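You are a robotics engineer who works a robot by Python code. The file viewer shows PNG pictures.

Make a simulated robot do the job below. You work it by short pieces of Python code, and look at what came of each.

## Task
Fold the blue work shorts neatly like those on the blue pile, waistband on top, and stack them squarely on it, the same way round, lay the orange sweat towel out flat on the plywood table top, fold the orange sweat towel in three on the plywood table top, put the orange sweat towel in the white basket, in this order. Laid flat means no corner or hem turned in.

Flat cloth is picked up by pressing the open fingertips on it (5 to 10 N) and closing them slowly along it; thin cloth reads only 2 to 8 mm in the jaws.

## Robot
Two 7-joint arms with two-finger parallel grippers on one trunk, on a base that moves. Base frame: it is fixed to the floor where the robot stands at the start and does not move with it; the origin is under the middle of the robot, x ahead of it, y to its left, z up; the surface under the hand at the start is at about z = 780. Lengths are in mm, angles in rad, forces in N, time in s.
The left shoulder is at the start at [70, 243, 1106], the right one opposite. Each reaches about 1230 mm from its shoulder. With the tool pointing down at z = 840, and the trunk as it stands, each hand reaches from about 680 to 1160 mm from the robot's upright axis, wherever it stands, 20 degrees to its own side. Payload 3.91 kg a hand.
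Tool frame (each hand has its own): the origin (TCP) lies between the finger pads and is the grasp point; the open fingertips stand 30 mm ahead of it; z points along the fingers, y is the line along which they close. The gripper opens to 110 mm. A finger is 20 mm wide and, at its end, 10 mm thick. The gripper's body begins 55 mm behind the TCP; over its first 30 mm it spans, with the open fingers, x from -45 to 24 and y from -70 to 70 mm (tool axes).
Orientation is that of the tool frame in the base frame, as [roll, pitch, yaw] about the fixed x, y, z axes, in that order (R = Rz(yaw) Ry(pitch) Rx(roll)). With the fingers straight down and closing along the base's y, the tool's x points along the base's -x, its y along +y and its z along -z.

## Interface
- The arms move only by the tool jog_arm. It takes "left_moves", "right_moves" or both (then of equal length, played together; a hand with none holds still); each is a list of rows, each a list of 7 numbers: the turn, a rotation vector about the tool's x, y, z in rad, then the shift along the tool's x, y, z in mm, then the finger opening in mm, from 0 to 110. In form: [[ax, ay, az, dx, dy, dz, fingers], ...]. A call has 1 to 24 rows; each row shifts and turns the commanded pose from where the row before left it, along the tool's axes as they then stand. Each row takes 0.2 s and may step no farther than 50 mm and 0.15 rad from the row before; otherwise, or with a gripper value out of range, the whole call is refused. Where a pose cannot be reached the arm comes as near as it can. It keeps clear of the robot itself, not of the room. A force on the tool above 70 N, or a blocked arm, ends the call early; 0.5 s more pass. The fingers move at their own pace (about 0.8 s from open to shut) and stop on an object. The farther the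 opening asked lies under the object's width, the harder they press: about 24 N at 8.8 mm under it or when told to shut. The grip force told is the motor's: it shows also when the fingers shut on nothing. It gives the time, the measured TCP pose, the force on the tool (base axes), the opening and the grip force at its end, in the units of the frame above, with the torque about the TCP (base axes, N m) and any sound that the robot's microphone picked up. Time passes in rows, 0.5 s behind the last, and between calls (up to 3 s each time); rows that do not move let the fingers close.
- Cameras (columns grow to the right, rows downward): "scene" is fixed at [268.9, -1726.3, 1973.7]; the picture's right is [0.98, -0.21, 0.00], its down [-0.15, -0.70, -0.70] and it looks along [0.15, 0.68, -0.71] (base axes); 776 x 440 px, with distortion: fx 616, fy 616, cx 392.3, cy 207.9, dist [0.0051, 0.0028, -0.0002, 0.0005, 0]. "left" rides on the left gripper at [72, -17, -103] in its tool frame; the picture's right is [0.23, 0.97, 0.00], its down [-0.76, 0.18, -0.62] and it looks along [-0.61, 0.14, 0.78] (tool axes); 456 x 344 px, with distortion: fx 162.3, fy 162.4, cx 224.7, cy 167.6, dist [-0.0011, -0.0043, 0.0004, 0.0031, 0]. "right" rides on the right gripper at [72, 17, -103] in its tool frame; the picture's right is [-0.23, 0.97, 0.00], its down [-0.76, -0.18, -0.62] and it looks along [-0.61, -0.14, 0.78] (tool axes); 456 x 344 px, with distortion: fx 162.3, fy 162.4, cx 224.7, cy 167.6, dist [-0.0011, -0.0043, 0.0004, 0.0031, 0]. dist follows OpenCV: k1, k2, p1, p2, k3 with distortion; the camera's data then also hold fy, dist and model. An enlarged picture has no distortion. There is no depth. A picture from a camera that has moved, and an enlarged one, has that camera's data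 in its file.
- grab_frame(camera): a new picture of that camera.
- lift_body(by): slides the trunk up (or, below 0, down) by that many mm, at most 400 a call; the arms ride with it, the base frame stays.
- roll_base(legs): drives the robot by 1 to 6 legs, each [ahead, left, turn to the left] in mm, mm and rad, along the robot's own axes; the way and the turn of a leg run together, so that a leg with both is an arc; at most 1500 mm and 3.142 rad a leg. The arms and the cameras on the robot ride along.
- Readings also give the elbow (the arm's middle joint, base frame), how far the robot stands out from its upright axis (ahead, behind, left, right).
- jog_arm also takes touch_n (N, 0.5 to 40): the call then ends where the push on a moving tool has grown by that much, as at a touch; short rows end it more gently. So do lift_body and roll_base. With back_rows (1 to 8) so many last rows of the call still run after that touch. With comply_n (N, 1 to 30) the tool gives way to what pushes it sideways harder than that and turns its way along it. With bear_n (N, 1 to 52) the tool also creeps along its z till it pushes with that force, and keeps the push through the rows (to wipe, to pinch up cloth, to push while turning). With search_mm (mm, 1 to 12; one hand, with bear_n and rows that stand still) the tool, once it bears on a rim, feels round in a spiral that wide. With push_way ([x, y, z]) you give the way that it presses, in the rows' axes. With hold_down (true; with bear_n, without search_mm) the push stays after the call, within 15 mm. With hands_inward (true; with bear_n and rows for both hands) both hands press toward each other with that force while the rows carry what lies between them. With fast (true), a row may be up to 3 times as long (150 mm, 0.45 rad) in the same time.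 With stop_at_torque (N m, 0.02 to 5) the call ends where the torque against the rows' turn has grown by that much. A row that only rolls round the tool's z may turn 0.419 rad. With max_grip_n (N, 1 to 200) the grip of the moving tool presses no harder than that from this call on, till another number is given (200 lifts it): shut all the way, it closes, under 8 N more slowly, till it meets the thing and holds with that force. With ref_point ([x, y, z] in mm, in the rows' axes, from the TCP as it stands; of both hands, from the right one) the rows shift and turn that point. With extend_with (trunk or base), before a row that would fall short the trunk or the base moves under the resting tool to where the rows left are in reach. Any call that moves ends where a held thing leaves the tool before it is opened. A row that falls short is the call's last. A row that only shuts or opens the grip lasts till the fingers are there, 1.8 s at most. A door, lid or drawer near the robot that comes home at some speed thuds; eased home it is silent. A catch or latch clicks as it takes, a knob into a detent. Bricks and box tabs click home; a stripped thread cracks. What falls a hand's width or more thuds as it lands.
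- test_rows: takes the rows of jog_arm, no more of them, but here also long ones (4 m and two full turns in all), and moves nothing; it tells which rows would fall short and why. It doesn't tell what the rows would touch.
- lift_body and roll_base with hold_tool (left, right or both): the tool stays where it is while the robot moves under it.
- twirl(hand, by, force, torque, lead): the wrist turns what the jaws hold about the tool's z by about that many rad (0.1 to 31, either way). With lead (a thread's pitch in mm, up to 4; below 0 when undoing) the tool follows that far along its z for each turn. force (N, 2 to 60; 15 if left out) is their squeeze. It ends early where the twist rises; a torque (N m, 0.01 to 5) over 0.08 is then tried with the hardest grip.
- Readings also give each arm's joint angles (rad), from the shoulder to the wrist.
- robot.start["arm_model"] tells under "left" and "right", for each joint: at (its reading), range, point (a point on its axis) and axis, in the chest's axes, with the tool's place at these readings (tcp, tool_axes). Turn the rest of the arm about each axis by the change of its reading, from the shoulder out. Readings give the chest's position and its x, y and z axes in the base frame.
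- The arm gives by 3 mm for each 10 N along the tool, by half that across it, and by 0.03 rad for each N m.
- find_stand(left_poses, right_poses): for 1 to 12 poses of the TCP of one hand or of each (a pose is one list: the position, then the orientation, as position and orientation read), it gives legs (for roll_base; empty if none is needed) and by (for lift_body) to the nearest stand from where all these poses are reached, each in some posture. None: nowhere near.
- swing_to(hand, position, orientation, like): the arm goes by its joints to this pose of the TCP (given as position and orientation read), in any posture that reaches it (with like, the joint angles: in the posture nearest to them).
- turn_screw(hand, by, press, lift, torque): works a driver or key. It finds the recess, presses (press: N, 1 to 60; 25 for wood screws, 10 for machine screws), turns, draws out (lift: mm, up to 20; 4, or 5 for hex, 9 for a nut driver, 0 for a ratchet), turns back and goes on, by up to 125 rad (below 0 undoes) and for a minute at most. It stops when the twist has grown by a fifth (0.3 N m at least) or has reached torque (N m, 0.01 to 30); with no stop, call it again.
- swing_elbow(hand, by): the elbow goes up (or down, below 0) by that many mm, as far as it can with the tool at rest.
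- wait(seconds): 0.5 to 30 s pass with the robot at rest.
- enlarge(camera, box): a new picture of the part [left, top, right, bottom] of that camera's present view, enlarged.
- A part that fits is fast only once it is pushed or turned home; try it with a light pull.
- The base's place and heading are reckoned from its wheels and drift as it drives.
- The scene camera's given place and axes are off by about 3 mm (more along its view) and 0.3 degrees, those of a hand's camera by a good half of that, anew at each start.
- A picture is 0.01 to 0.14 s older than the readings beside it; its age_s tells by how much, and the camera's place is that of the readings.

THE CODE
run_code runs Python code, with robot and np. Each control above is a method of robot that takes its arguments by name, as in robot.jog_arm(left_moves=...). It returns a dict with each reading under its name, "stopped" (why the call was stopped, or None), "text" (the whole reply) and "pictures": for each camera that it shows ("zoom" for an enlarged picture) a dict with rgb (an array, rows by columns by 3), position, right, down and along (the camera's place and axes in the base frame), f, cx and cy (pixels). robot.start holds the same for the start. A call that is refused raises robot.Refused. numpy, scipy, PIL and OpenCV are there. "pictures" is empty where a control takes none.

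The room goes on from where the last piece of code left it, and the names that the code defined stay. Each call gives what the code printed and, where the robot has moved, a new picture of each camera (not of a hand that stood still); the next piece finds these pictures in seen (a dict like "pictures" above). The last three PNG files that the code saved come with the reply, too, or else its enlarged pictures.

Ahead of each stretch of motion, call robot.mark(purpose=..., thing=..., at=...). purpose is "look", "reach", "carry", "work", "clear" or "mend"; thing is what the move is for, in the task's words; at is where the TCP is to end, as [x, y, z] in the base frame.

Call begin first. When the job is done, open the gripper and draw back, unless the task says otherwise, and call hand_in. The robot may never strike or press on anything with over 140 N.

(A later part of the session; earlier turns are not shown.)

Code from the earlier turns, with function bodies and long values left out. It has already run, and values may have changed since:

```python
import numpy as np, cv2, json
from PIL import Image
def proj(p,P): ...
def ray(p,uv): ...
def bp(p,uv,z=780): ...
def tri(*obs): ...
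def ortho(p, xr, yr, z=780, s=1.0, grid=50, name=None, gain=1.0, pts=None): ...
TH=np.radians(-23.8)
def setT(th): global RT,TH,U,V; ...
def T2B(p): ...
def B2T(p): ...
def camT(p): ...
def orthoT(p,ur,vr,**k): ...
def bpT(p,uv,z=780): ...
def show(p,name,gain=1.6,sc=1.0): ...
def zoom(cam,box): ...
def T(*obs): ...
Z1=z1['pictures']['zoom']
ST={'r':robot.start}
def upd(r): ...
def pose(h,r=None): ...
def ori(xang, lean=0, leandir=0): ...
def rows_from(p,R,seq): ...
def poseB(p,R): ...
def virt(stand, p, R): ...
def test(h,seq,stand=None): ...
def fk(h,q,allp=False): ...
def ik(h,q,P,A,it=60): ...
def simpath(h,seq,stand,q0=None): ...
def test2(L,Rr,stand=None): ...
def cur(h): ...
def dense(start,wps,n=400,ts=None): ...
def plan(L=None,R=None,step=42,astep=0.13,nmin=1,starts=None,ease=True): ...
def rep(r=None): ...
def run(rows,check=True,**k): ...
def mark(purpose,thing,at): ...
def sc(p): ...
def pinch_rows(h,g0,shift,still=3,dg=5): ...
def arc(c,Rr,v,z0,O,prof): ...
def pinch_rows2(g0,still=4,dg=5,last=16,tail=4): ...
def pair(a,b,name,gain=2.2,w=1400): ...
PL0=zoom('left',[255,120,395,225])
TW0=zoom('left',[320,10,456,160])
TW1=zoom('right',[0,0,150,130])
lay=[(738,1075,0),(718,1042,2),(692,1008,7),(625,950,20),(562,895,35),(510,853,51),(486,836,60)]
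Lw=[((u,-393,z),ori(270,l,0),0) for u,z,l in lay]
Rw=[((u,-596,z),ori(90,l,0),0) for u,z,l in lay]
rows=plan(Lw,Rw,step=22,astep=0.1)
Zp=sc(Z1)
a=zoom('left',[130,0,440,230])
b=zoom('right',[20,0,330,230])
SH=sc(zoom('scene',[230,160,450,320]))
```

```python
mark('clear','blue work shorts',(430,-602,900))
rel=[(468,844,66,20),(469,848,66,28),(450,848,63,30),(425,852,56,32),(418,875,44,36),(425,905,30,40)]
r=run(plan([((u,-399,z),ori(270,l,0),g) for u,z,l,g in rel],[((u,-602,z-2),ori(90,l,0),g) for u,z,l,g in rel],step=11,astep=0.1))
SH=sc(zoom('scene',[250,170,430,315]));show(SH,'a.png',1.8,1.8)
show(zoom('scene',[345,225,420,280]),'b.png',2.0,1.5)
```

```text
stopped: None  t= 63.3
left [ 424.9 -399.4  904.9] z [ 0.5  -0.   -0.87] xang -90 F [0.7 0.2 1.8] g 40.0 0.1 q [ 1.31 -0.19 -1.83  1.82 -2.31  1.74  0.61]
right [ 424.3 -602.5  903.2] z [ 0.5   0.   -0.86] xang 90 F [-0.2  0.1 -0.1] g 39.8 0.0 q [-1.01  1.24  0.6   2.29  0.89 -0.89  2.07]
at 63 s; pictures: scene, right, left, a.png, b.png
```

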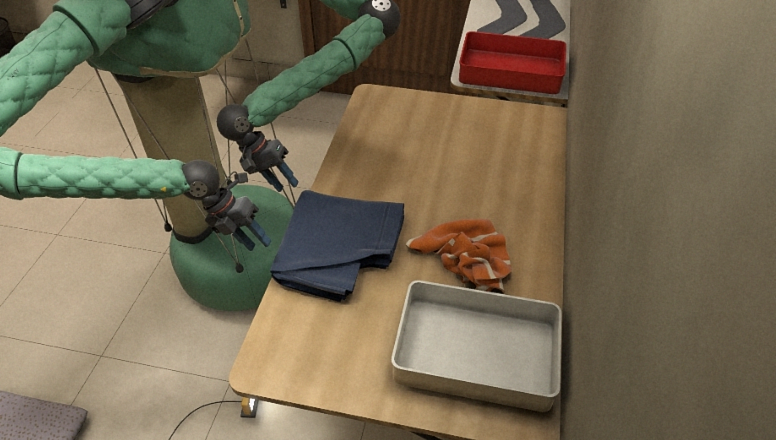

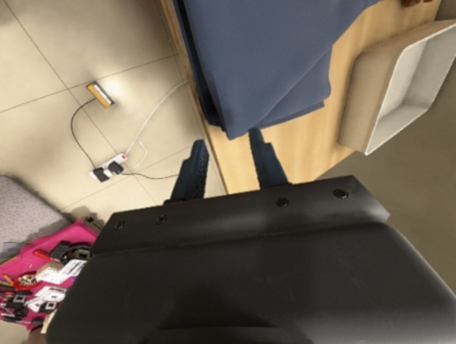

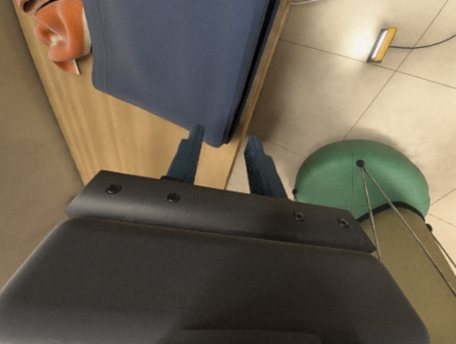

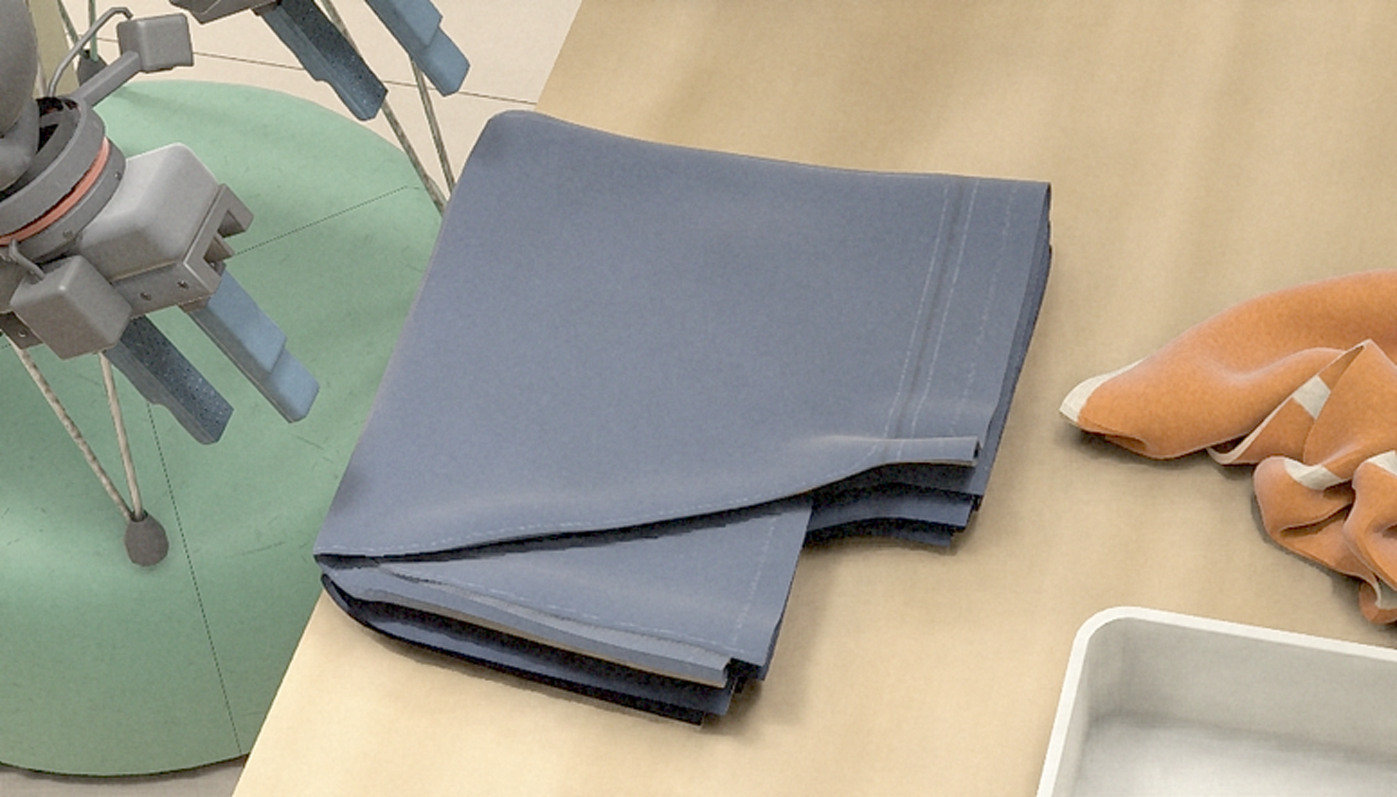

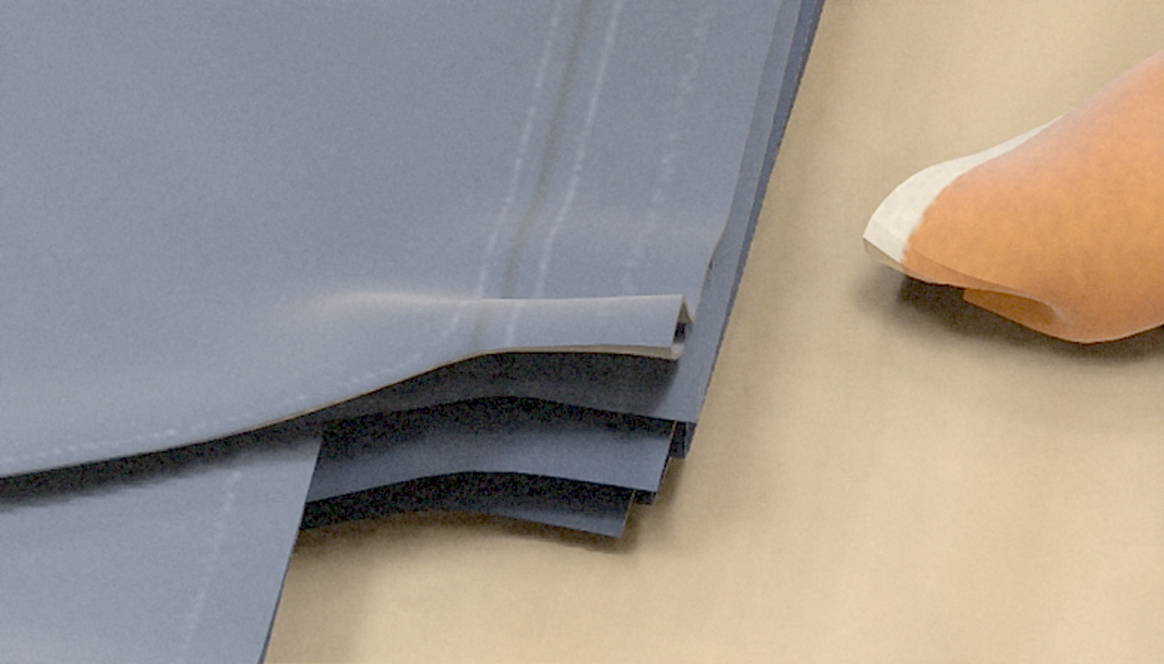

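```python
TS=sc(zoom('scene',[400,210,525,300]));show(TS,'a.png',1.4,1.8)
show(TW0,'b.png',1.4,2.8);show(TW1,'c.png',1.4,2.8)
```

```text
at 63 s; pictures: a.png, b.png, c.png
```

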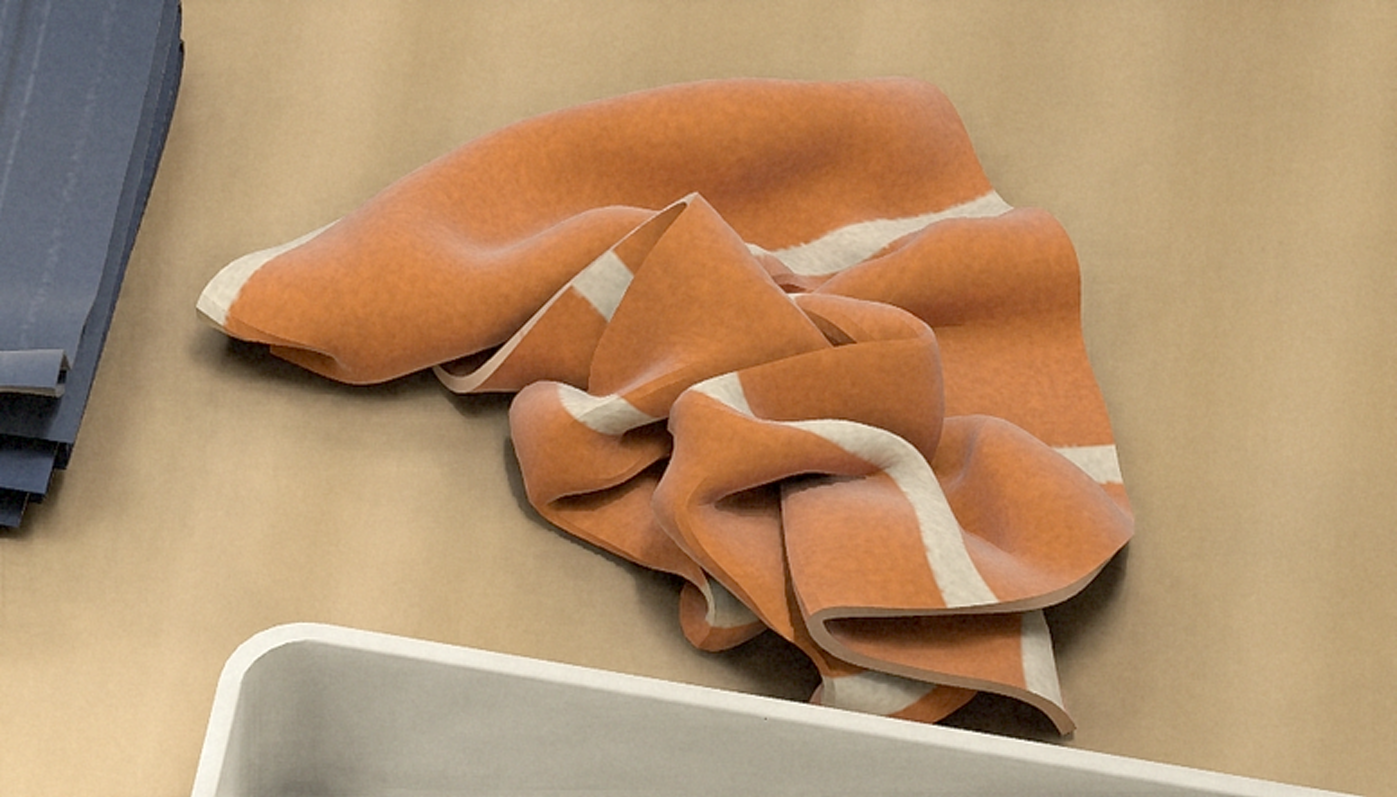

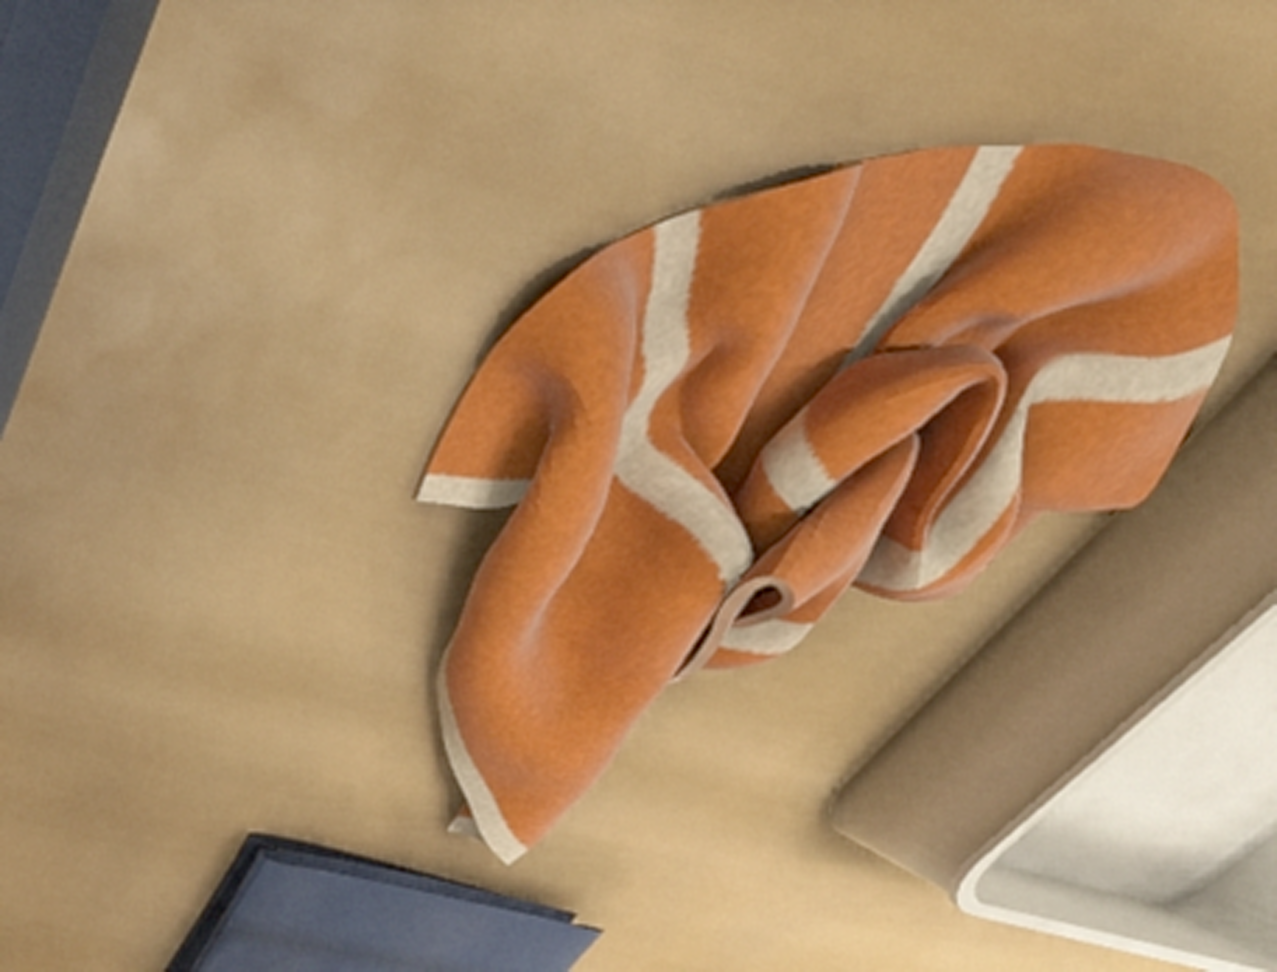

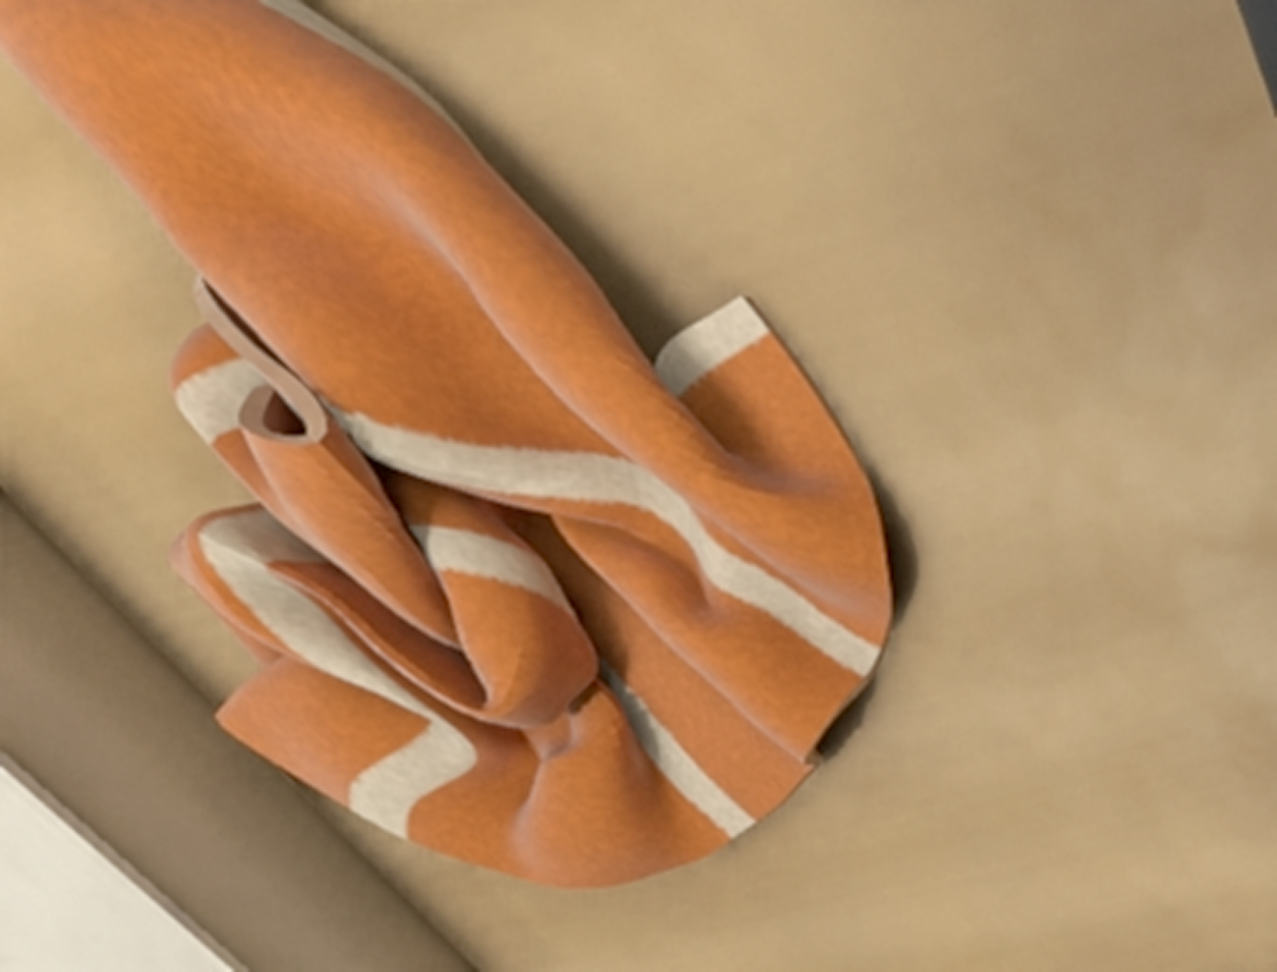

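```python
a=zoom('scene',[400,228,445,258]); show(a,'a.png',1.8,1.5)
b=zoom('left',[20,0,110,85]); show(b,'b.png',1.6,2)
def crop(p,box,s=4,gain=1.6):
    im=np.clip(255*((p['rgb']/255.)**(1/gain)),0,255).astype(np.uint8)[box[1]:box[3],box[0]:box[2]]
    return cv2.resize(im,None,fx=s,fy=s,interpolation=cv2.INTER_CUBIC)
Image.fromarray(np.hstack([crop(PL0,(250,0,400,100),4),crop(TW0,(110,230,260,330),4)])).save('c.png')
print('A',T((TW0,(418/2.8,499/2.8)),(TW1,(744/2.8,296/2.8))))
print('tip',T((TW0,(512/2.8,862/2.8)),(TS,(197/1.8,305/1.8))))
print('under',T((TW0,(450/2.8,830/2.8)),(zc0,(285/1.3,333/1.3))) if 'zc0' in globals() else bpT(TW0,(450/2.8,830/2.8),785))
print('s1',T((TW0,(678/2.8,215/2.8)),(TW1,(872/2.8,660/2.8))))
print('s2',T((TW0,(1000/2.8,147/2.8)),(TW1,(742/2.8,830/2.8))))
print('s3',T((TW0,(1222/2.8,362/2.8)),(TW1,(378/2.8,822/2.8))))
print('far corner',bpT(TS,(1073/1.8,735/1.8),783))
```

```text
A (array([ 884.5, -358.5,  742.6]), array([1.3, 1.3]))
tip (array([ 760.3, -464. ,  806.2]), array([0.8, 0.8]))
under [ 760.44276401 -442.84847034  785.        ]
s1 (array([ 989.9, -382.3,  756.1]), array([1., 1.]))
s2 (array([1036. , -495.6,  738.7]), array([0.5, 0.5]))
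s3 (array([ 994.7, -593. ,  784.2]), array([1.5, 1.5]))
far corner [1017.22790462 -546.90819178  783.        ]
at 63 s; pictures: a.png, b.png, c.png
```

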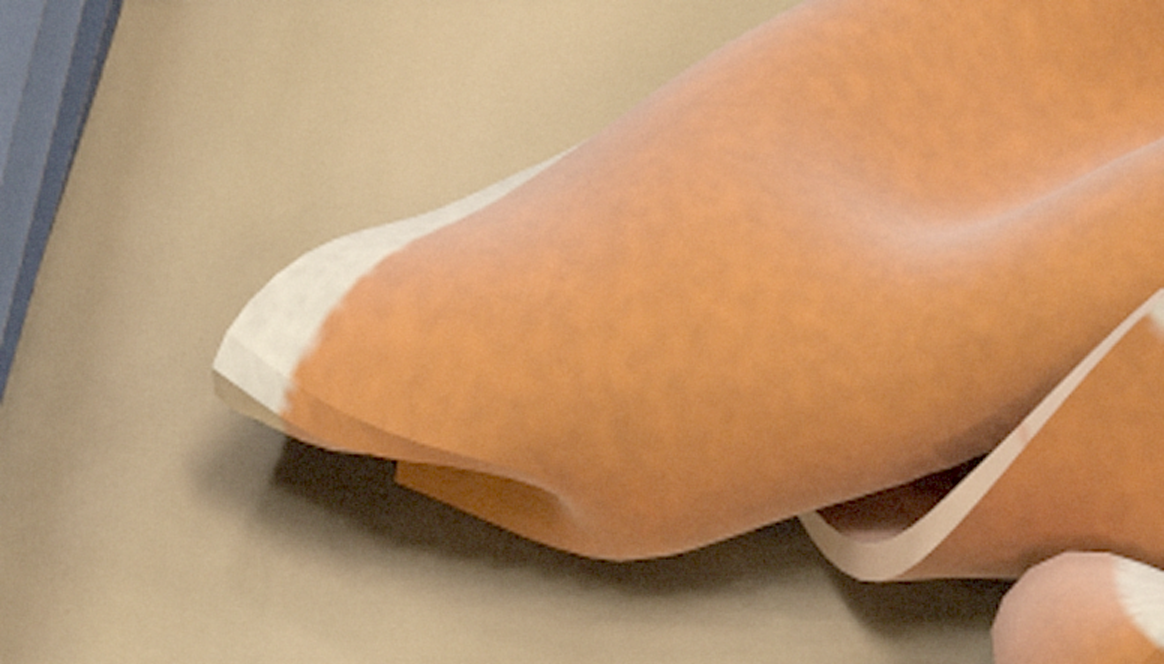

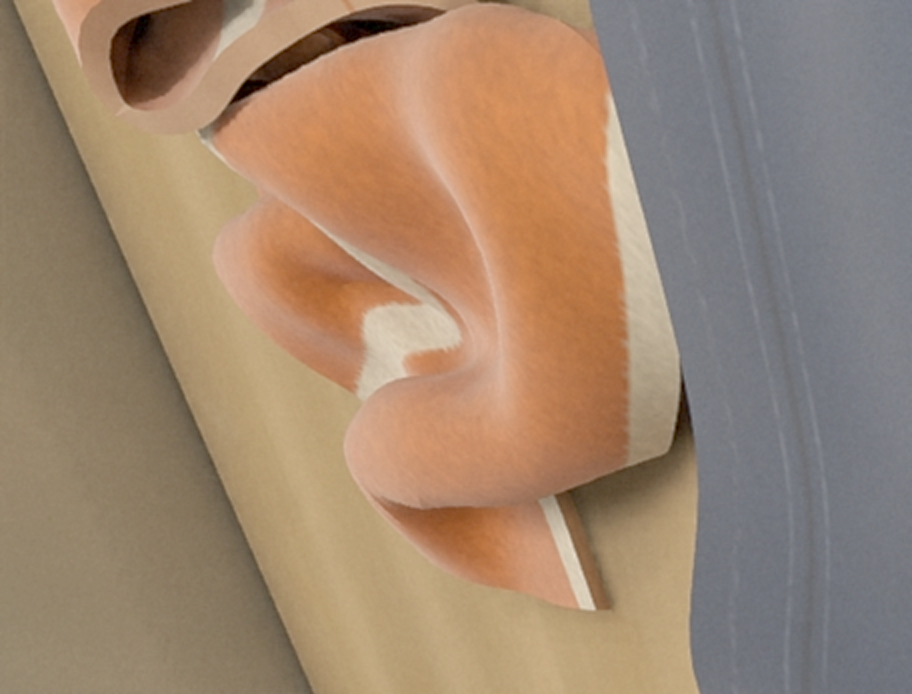

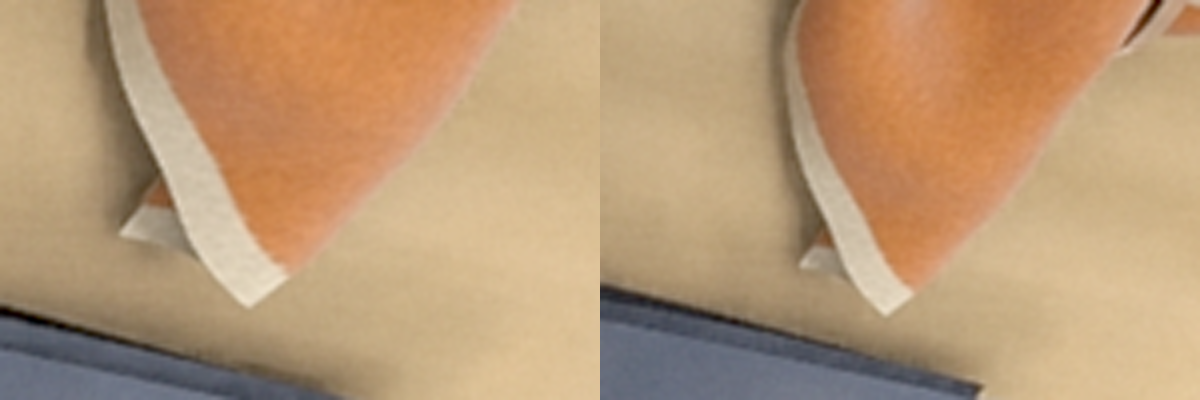

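```python
print('A',bpT(TW0,(418/2.8,499/2.8),784).round(),bpT(TW1,(744/2.8,296/2.8),784).round())
def base_to(u,v,hd):
    x,y,h=ST['r']['robot x, y, heading']; t=T2B([u,v,0]); d=np.array([t[0]-x,t[1]-y]); dh=np.radians(hd)+TH-h
    hm=h+dh/2; k=1 if abs(dh)<1e-3 else (dh/2)/np.sin(dh/2)
    return [float(k*(d[0]*np.cos(hm)+d[1]*np.sin(hm))),float(k*(-d[0]*np.sin(hm)+d[1]*np.cos(hm))),float(dh)]
def stand():
    x,y,h=ST['r']['robot x, y, heading']; return np.r_[B2T([x,y,0])[:2],np.degrees(h-TH)].round(1)
leg=base_to(40,-130,-3);print(leg)
mark('reach','orange sweat towel',(915,-340,890))
r=upd(robot.roll_base(legs=[leg])); rep(r); print(stand())
r=run(plan([((700,-400,950),ori(270,12,0),38),((880,-347,920),ori(270,2,0),38),((915,-340,885),ori(270),38)],None,step=45))
HA=zoom('left',[110,10,350,190]);show(HA,'a.png',1.4,2)
orthoT(HA,(840,1000),(-410,-290),z=784,s=5,grid=20,gain=1.4,name='b.png');
```

```text
A [ 887. -333.  784.] [ 892. -330.  784.]
[49.487306959996545, -126.97367760099712, 0.06925176046551967]
stopped: None  t= 65.4
left [ 483.7 -502.7  904.3] z [ 0.5   0.03 -0.87] xang -87 F [0.9 0.3 2. ] g 40.0 0.1 q [ 1.31 -0.19 -1.83  1.82 -2.31  1.74  0.61]
right [ 495.9 -705.8  902.3] z [ 0.5   0.03 -0.86] xang 94 F [-0.   0.1  0. ] g 39.8 0.0 q [-1.01  1.24  0.6   2.28  0.89 -0.89  2.07]
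[  37.6 -130.8   -3.8]
stopped: None  t= 68.3
left [ 915.3 -338.5  886. ] z [-0. -0. -1.] xang -90 F [-0.   0.5  0.2] g 37.1 0.1 q [ 1.32  0.09 -1.58  1.09 -1.78  1.42 -0.49]
right [ 495.6 -705.1  903.1] z [ 0.5   0.03 -0.86] xang 94 F [-0.1 -0.   0.1] g 39.8 0.1 q [-1.01  1.24  0.61  2.29  0.9  -0.89  2.06]
at 68 s; pictures: scene, right, left, a.png, b.png
```

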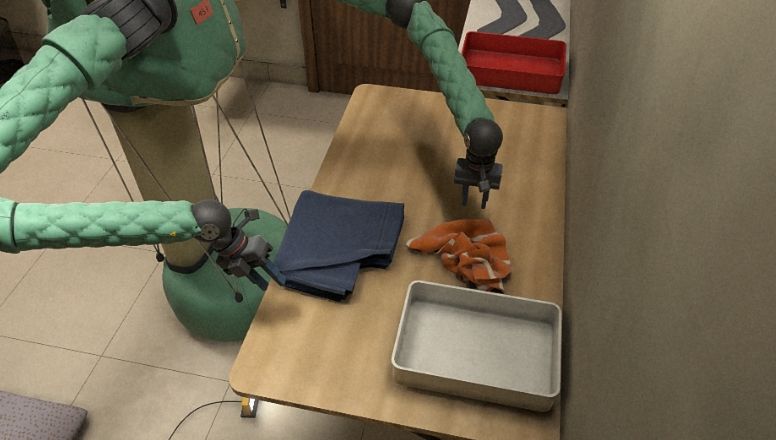

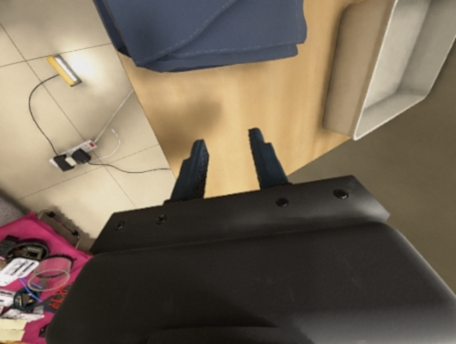

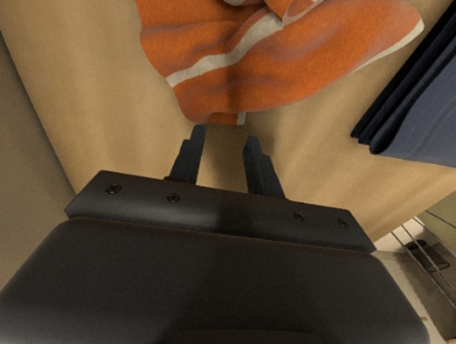

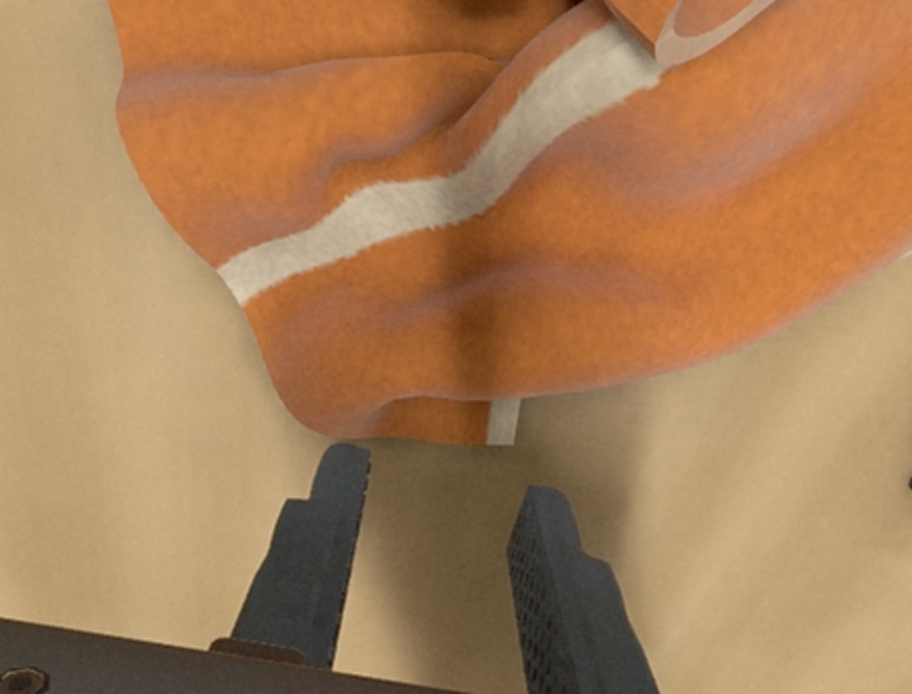

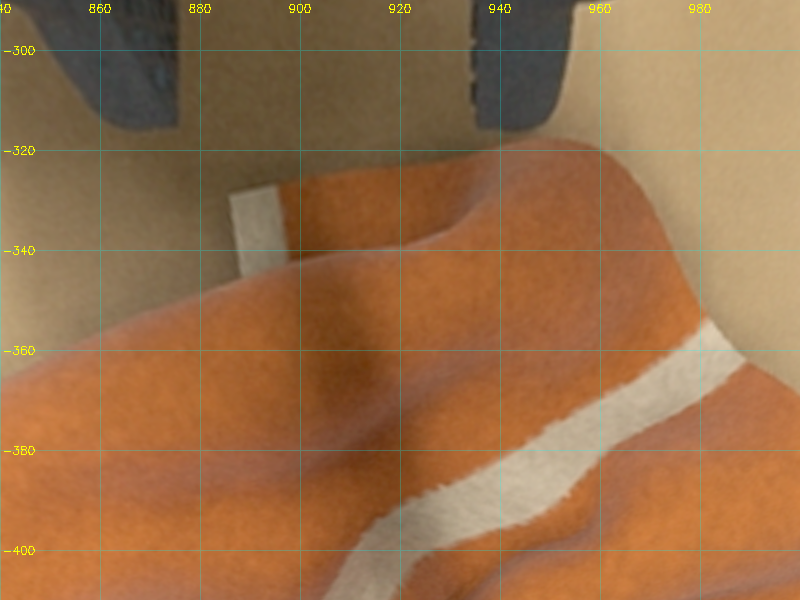

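```python
mark('reach','orange sweat towel',(911,-337,814))
r=run(plan([((911,-335,850),ori(275),33),((911,-336.5,818),ori(276),33)],None,step=25))
mark('work','orange sweat towel',(911,-337,813))
r=run({'left_moves':pinch_rows2(33,still=3,dg=4,last=16,tail=4)},check=False,bear_n=7)
show(zoom('left',[150,70,310,190]),'a.png',1.6,2)
```

```text
stopped: None  t= 69.5
left [ 910.8 -336.7  817.5] z [ 0.    0.01 -1.  ] xang -84 F [0.1 0.1 0.6] g 32.9 0.0 q [ 1.26  0.07 -1.62  1.03 -1.82  1.35 -0.4 ]
right [ 495.5 -705.2  903. ] z [ 0.5   0.03 -0.86] xang 94 F [-0.1  0.2 -0.1] g 39.8 0.0 q [-1.01  1.24  0.61  2.29  0.9  -0.89  2.06]
stopped: None  t= 77.7
left [ 911.2 -337.1  814.1] z [ 0.01  0.01 -1.  ] xang -84 F [-0.2  1.7  7.2] g 8.5 2.9 q [ 1.26  0.06 -1.62  1.02 -1.82  1.35 -0.4 ]
right [ 495.3 -705.1  903.2] z [ 0.5   0.03 -0.86] xang 94 F [0.1 0.1 0. ] g 39.8 0.1 q [-1.01  1.24  0.6   2.28  0.9  -0.89  2.06]
at 78 s; pictures: scene, left, a.png
```

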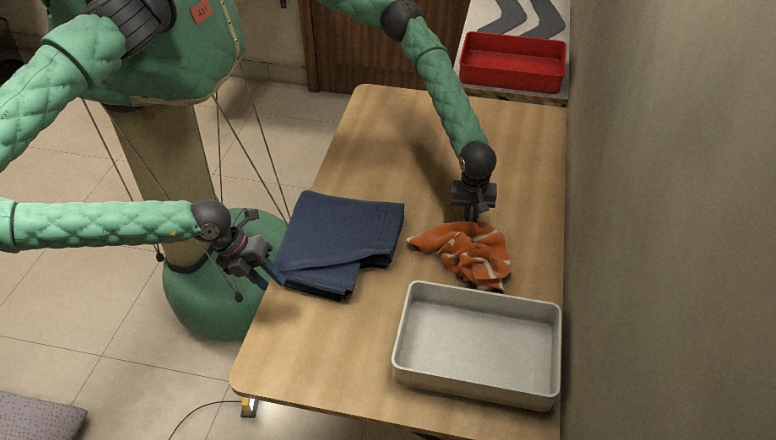

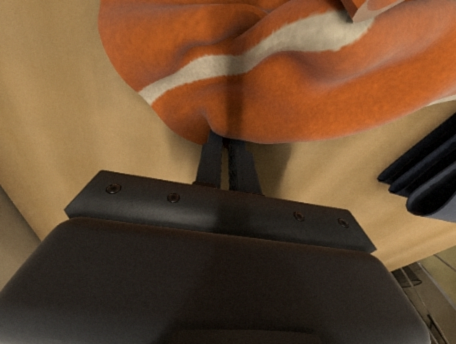

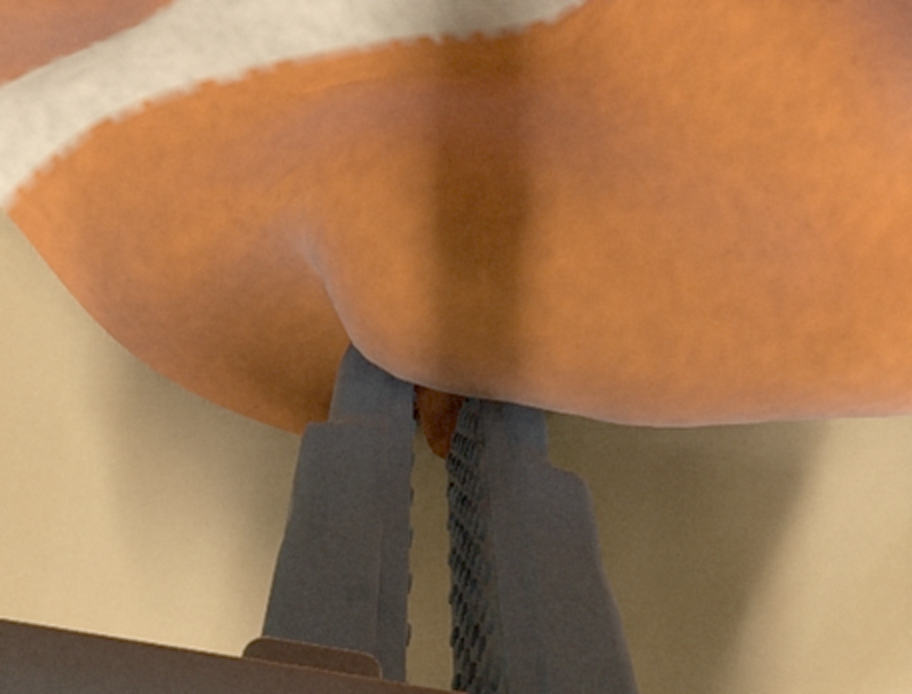

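```python
print(r['text'])
r=run({'left_moves':[[0,0,0,0,0,0,0]]*2},check=False,max_grip_n=22); print(r['text'][:600])
```

```text
clock: 77.7
left_position: [697.7, -676.2, 814.1]
left_orientation: [-3.135, 0.005, -1.88]
left_contact_force: [0.5, 1.6, 7.2]
left_mean force: [0.34, 1.11, 6.69]
left_wrist_torque: [-0.03, 0.04, 0.0]
left_grip_width: 8.5
left_gripper_force: 2.9
left_joint angles: [1.258, 0.063, -1.618, 1.023, -1.819, 1.349, -0.405]
left_elbow: [609.0, -190.0, 1127.0]
right_position: [168.7, -845.0, 903.2]
right_orientation: [2.615, 0.0, 1.22]
right_contact_force: [0.1, 0.1, 0.0]
right_mean force: [0.06, 0.14, 0.02]
right_wrist_torque: [-0.02, 0.0, 0.01]
right_grip_width: 39.8
right_gripper_force: 0.1
right_joint angles: [-1.009, 1.239, 0.604, 2.285, 0.897, -0.89, 2.065]
right_elbow: [-412.0, -786.0, 1187.0]
left joints allow a turn about the tool's z of: [2.443, -3.491]
trunk travel left (down, up): [-741.0, 199.0]
robot x, y, heading: [-18.3, -134.7, -0.481]
stands out: [950.0, 270.0, 320.0, 860.0]
chest position: [-16.2, -141.6, 1294.9]
chest axes: [[0.8875, -0.4607, -0.0066], [0.4608, 0.8875, 0.0048], [0.0037, -0.0073, 1.0]]
stopped: None  t= 78.2
left [ 911.2 -337.1  814.1] z [ 0.01  0.01 -1.  ] xang -84 F [-0.3  1.5  7.1] g 8.5 3.2 q [ 1.26  0.06 -1.62  1.02 -1.82  1.35 -0.4 ]
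right [ 495.3 -705.1  903.2] z [ 0.5   0.03 -0.86] xang 94 F [0.1 0.1 0.1] g 39.8 0.0 q [-1.01  1.24  0.6   2.28  0.9  -0.89  2.06]
clock: 78.2
left_position: [697.7, -676.2, 814.1]
left_orientation: [-3.135, 0.005, -1.88]
left_contact_force: [0.3, 1.5, 7.1]
left_mean force: [0.31, 1.48, 7.14]
left_wrist_torque: [-0.02, 0.02, -0.01]
left_grip_width: 8.5
left_gripper_force: 3.2
left_joint angles: [1.258, 0.063, -1.618, 1.023, -1.819, 1.349, -0.405]
left_elbow: [609.0, -190.0, 1127.0]
right_position: [168.7, -845.0, 903.2]
right_orientation: [2.615, 0.0, 1.22]
right_contact_force: [0.1, 0.1, 0.1]
right_mean force: [0.1, 0.18, 0.08]
right_wrist_torque: [-0.02, 0.01, 0.01]
right_grip_width: 39.8
right_gripper_force: 0.0
right_
at 78 s; pictures: scene
```

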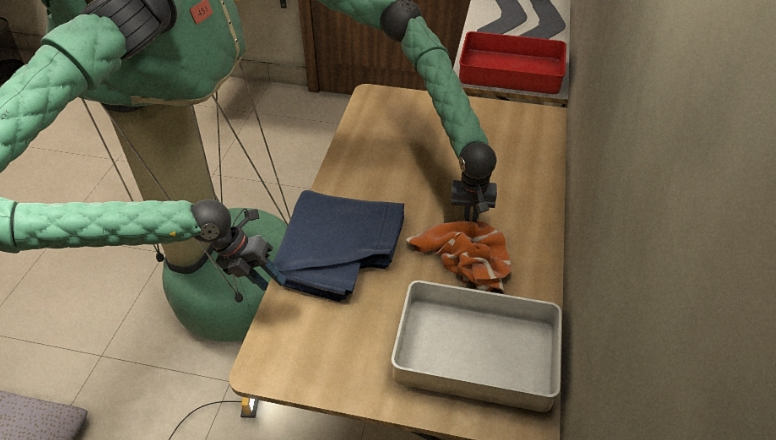

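```python
mark('carry','orange sweat towel',(840,-40,1250))
r=run(plan([((911,-332,880),ori(275),0),((905,-300,1020),ori(273),0),((875,-180,1170),ori(271),0),((840,-40,1250),ori(270),0)],None,step=35))
TS=sc(zoom('scene',[380,0,580,230]));show(TS,'a.png',1.4,2.2)
```

```text
stopped: None  t= 82.8
left [ 839.9  -37.1 1247. ] z [-0. -0. -1.] xang -90 F [ 0.1  0.4 -0.7] g 3.4 20.3 q [ 1.63  0.67 -1.37  1.71 -1.49  1.79 -0.45]
right [ 495.5 -704.7  903.2] z [ 0.5   0.03 -0.86] xang 94 F [-0.   0.3  0.1] g 39.8 0.1 q [-1.01  1.24  0.61  2.28  0.9  -0.88  2.06]
at 83 s; pictures: scene, left, a.png
```

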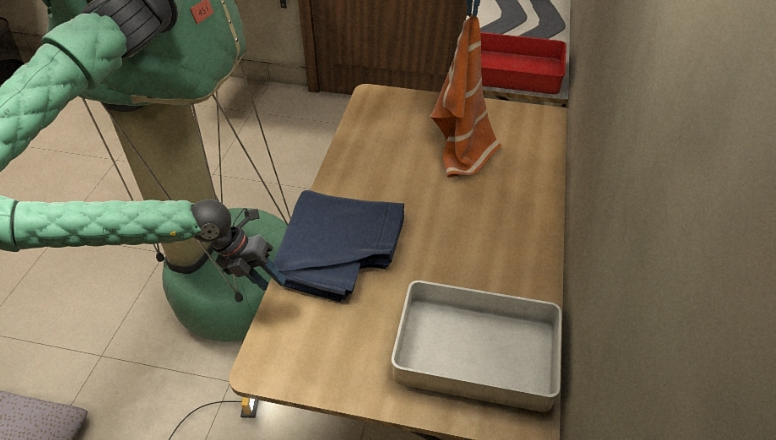

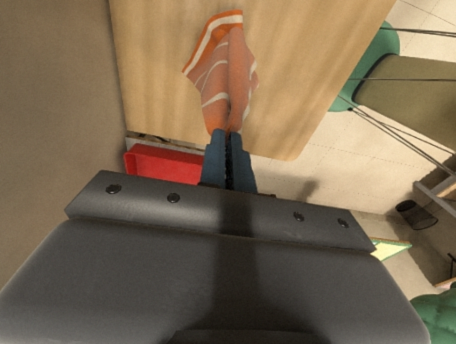

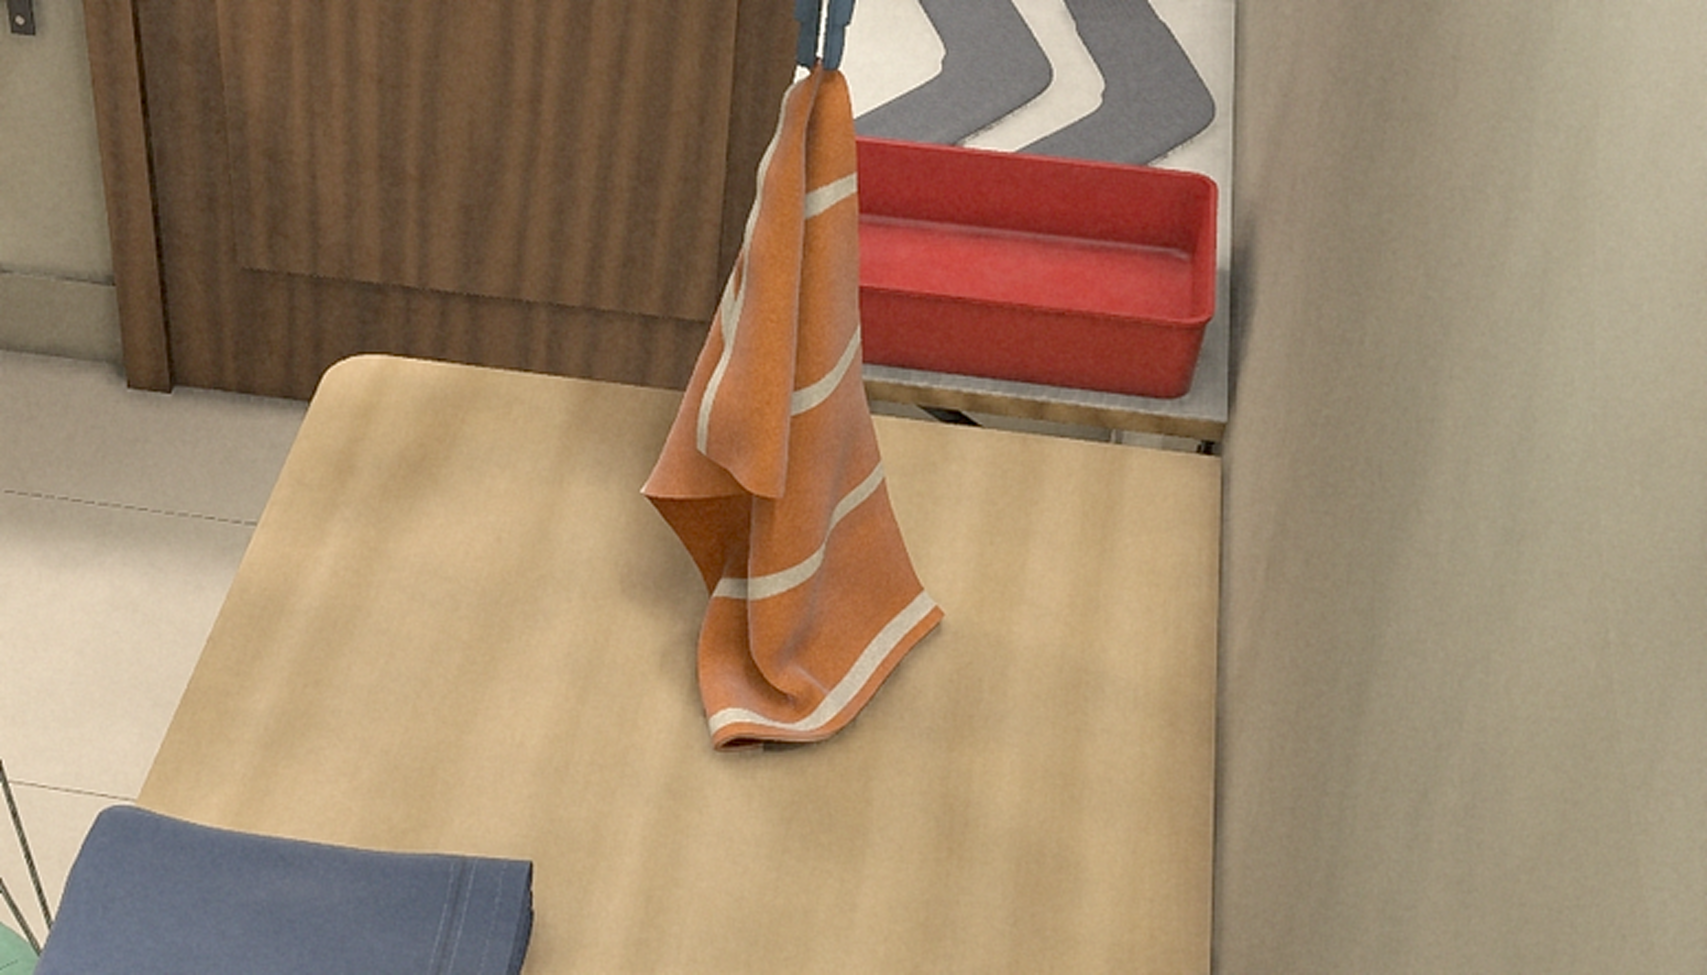

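```python
TL=zoom('left',[170,5,290,140]);show(TL,'a.png',1.3,2.6)
TS2=sc(zoom('scene',[420,55,510,145]));show(TS2,'b.png',1.3,2.0)
print(TL['rgb'].shape,TS2['rgb'].shape)
```

```text
(347, 456, 3) (443, 776, 3)
at 86 s; pictures: a.png, b.png
```

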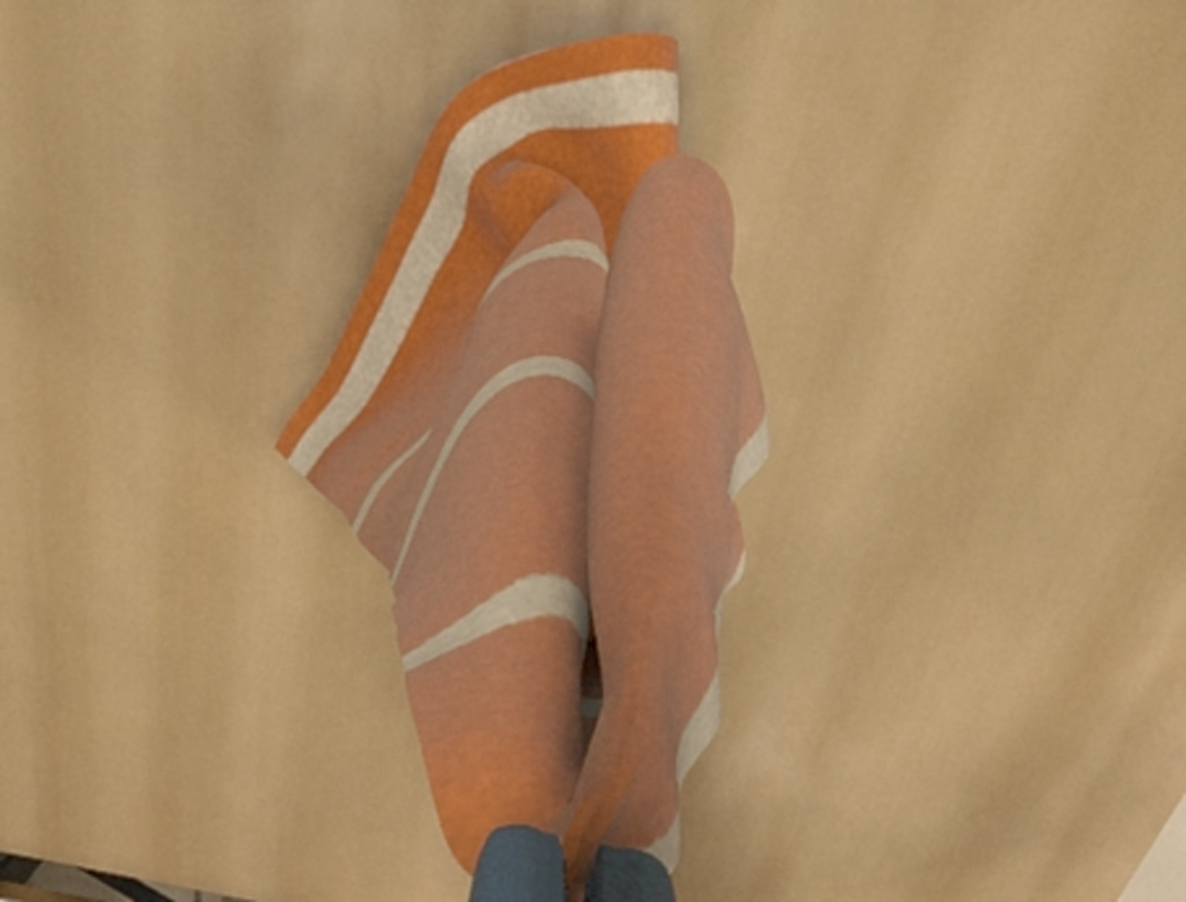

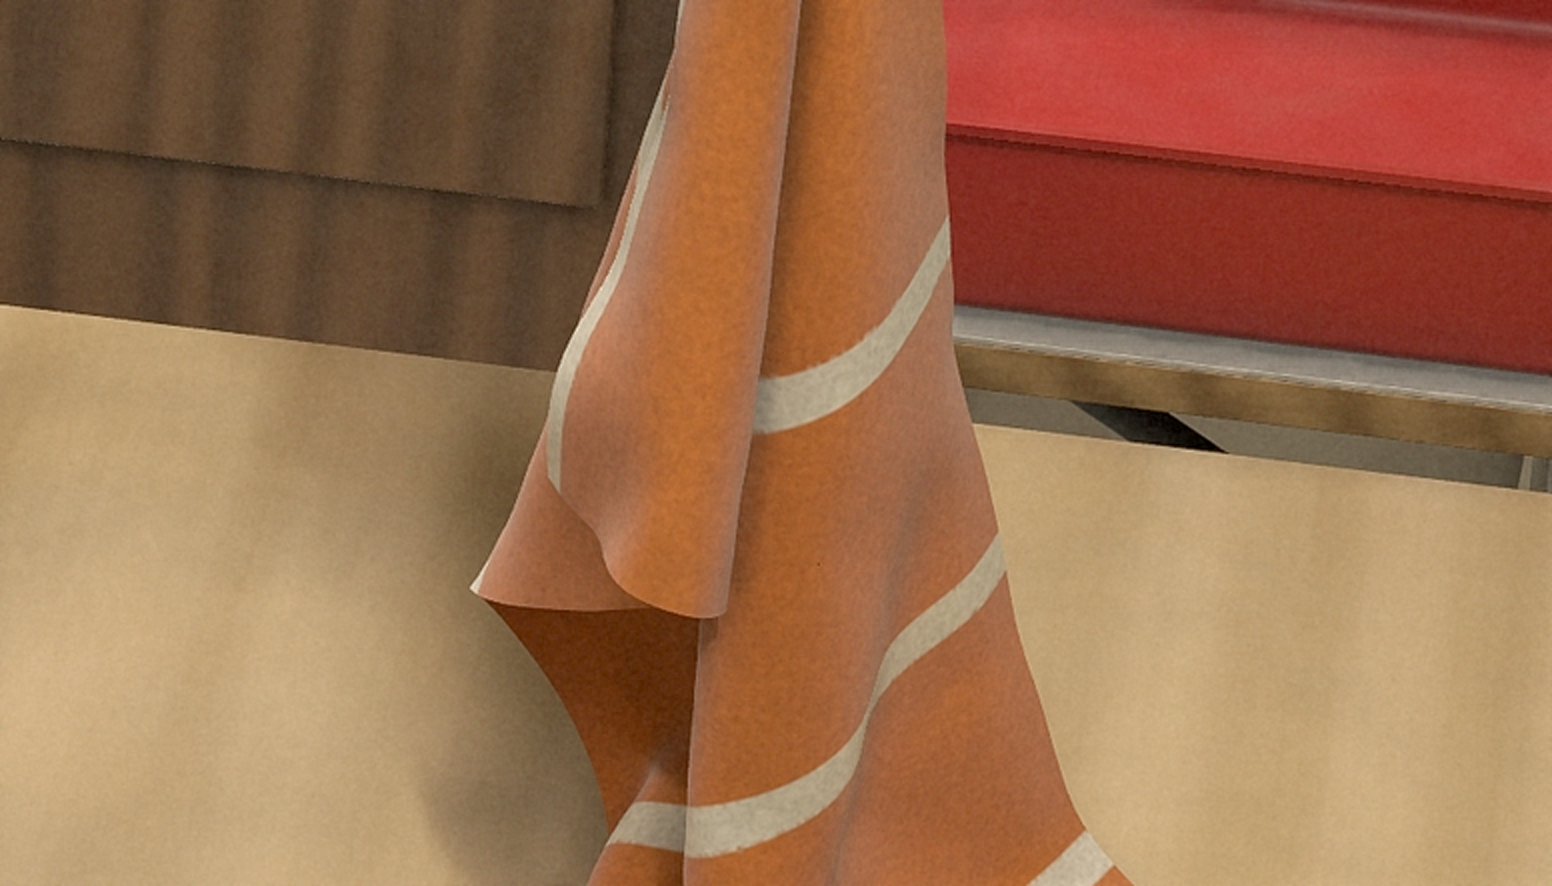

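```python
print('B',T((TS2,(548/2,478/2)),(TL,(768/2.6,422/2.6))))
print('band up',T((TS2,(563/2,360/2)),(TL,(768/2.6,460/2.6))))
print('long edge',T((TS2,(603/2,545/2)),(TL,(731/2.6,280/2.6))))
print('flute',T((TS2,(680/2,613/2)),(TL,(700/2.6,158/2.6))))
print('C',T((TS,(943/2.2,613/2.2)),(TL,(276/2.6,448/2.6))))
print('bottom fold',T((TS,(716/2.2,745/2.2)),(TL,(677/2.6,38/2.6))))
for v in (-40,0,40,80):
    p=camT(TS2); d=ray(p,(470/2,588/2)); t=(v-p['position'][1])/d[1]; X=p['position']+t*d; print('2nd flute',X.round(),proj(camT(TL),X)[0]*2.6)
p,R=pose('left'); print(proj(camT(TS),p+R@[0,0,30])[0]*2.2)
```

```text
B (array([784. , -79.2, 966.3]), array([1.3, 1.3]))
band up (array([ 786.4,  -73.2, 1001.5]), array([0.1, 0.1]))
long edge (array([ 805.2, -109.9,  968.2]), array([0.2, 0.2]))
flute (array([ 825.8, -133.1,  966.4]), array([3.7, 3.7]))
C (array([963.4,  -3.9, 788. ]), array([0., 0.]))
bottom fold (array([ 825.6, -174.8,  789.8]), array([0.3, 0.3]))
2nd flute [761. -40. 895.] [758.39980419 526.81108085]
2nd flute [756.   0. 865.] [726.9704751  614.32075144]
2nd flute [751.  40. 835.] [701.53302481 685.14704522]
2nd flute [746.  80. 804.] [680.52308158 743.6456917 ]
[819.03035572  56.98272409]
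at 86 s; pictures: none, as the robot has not moved
```

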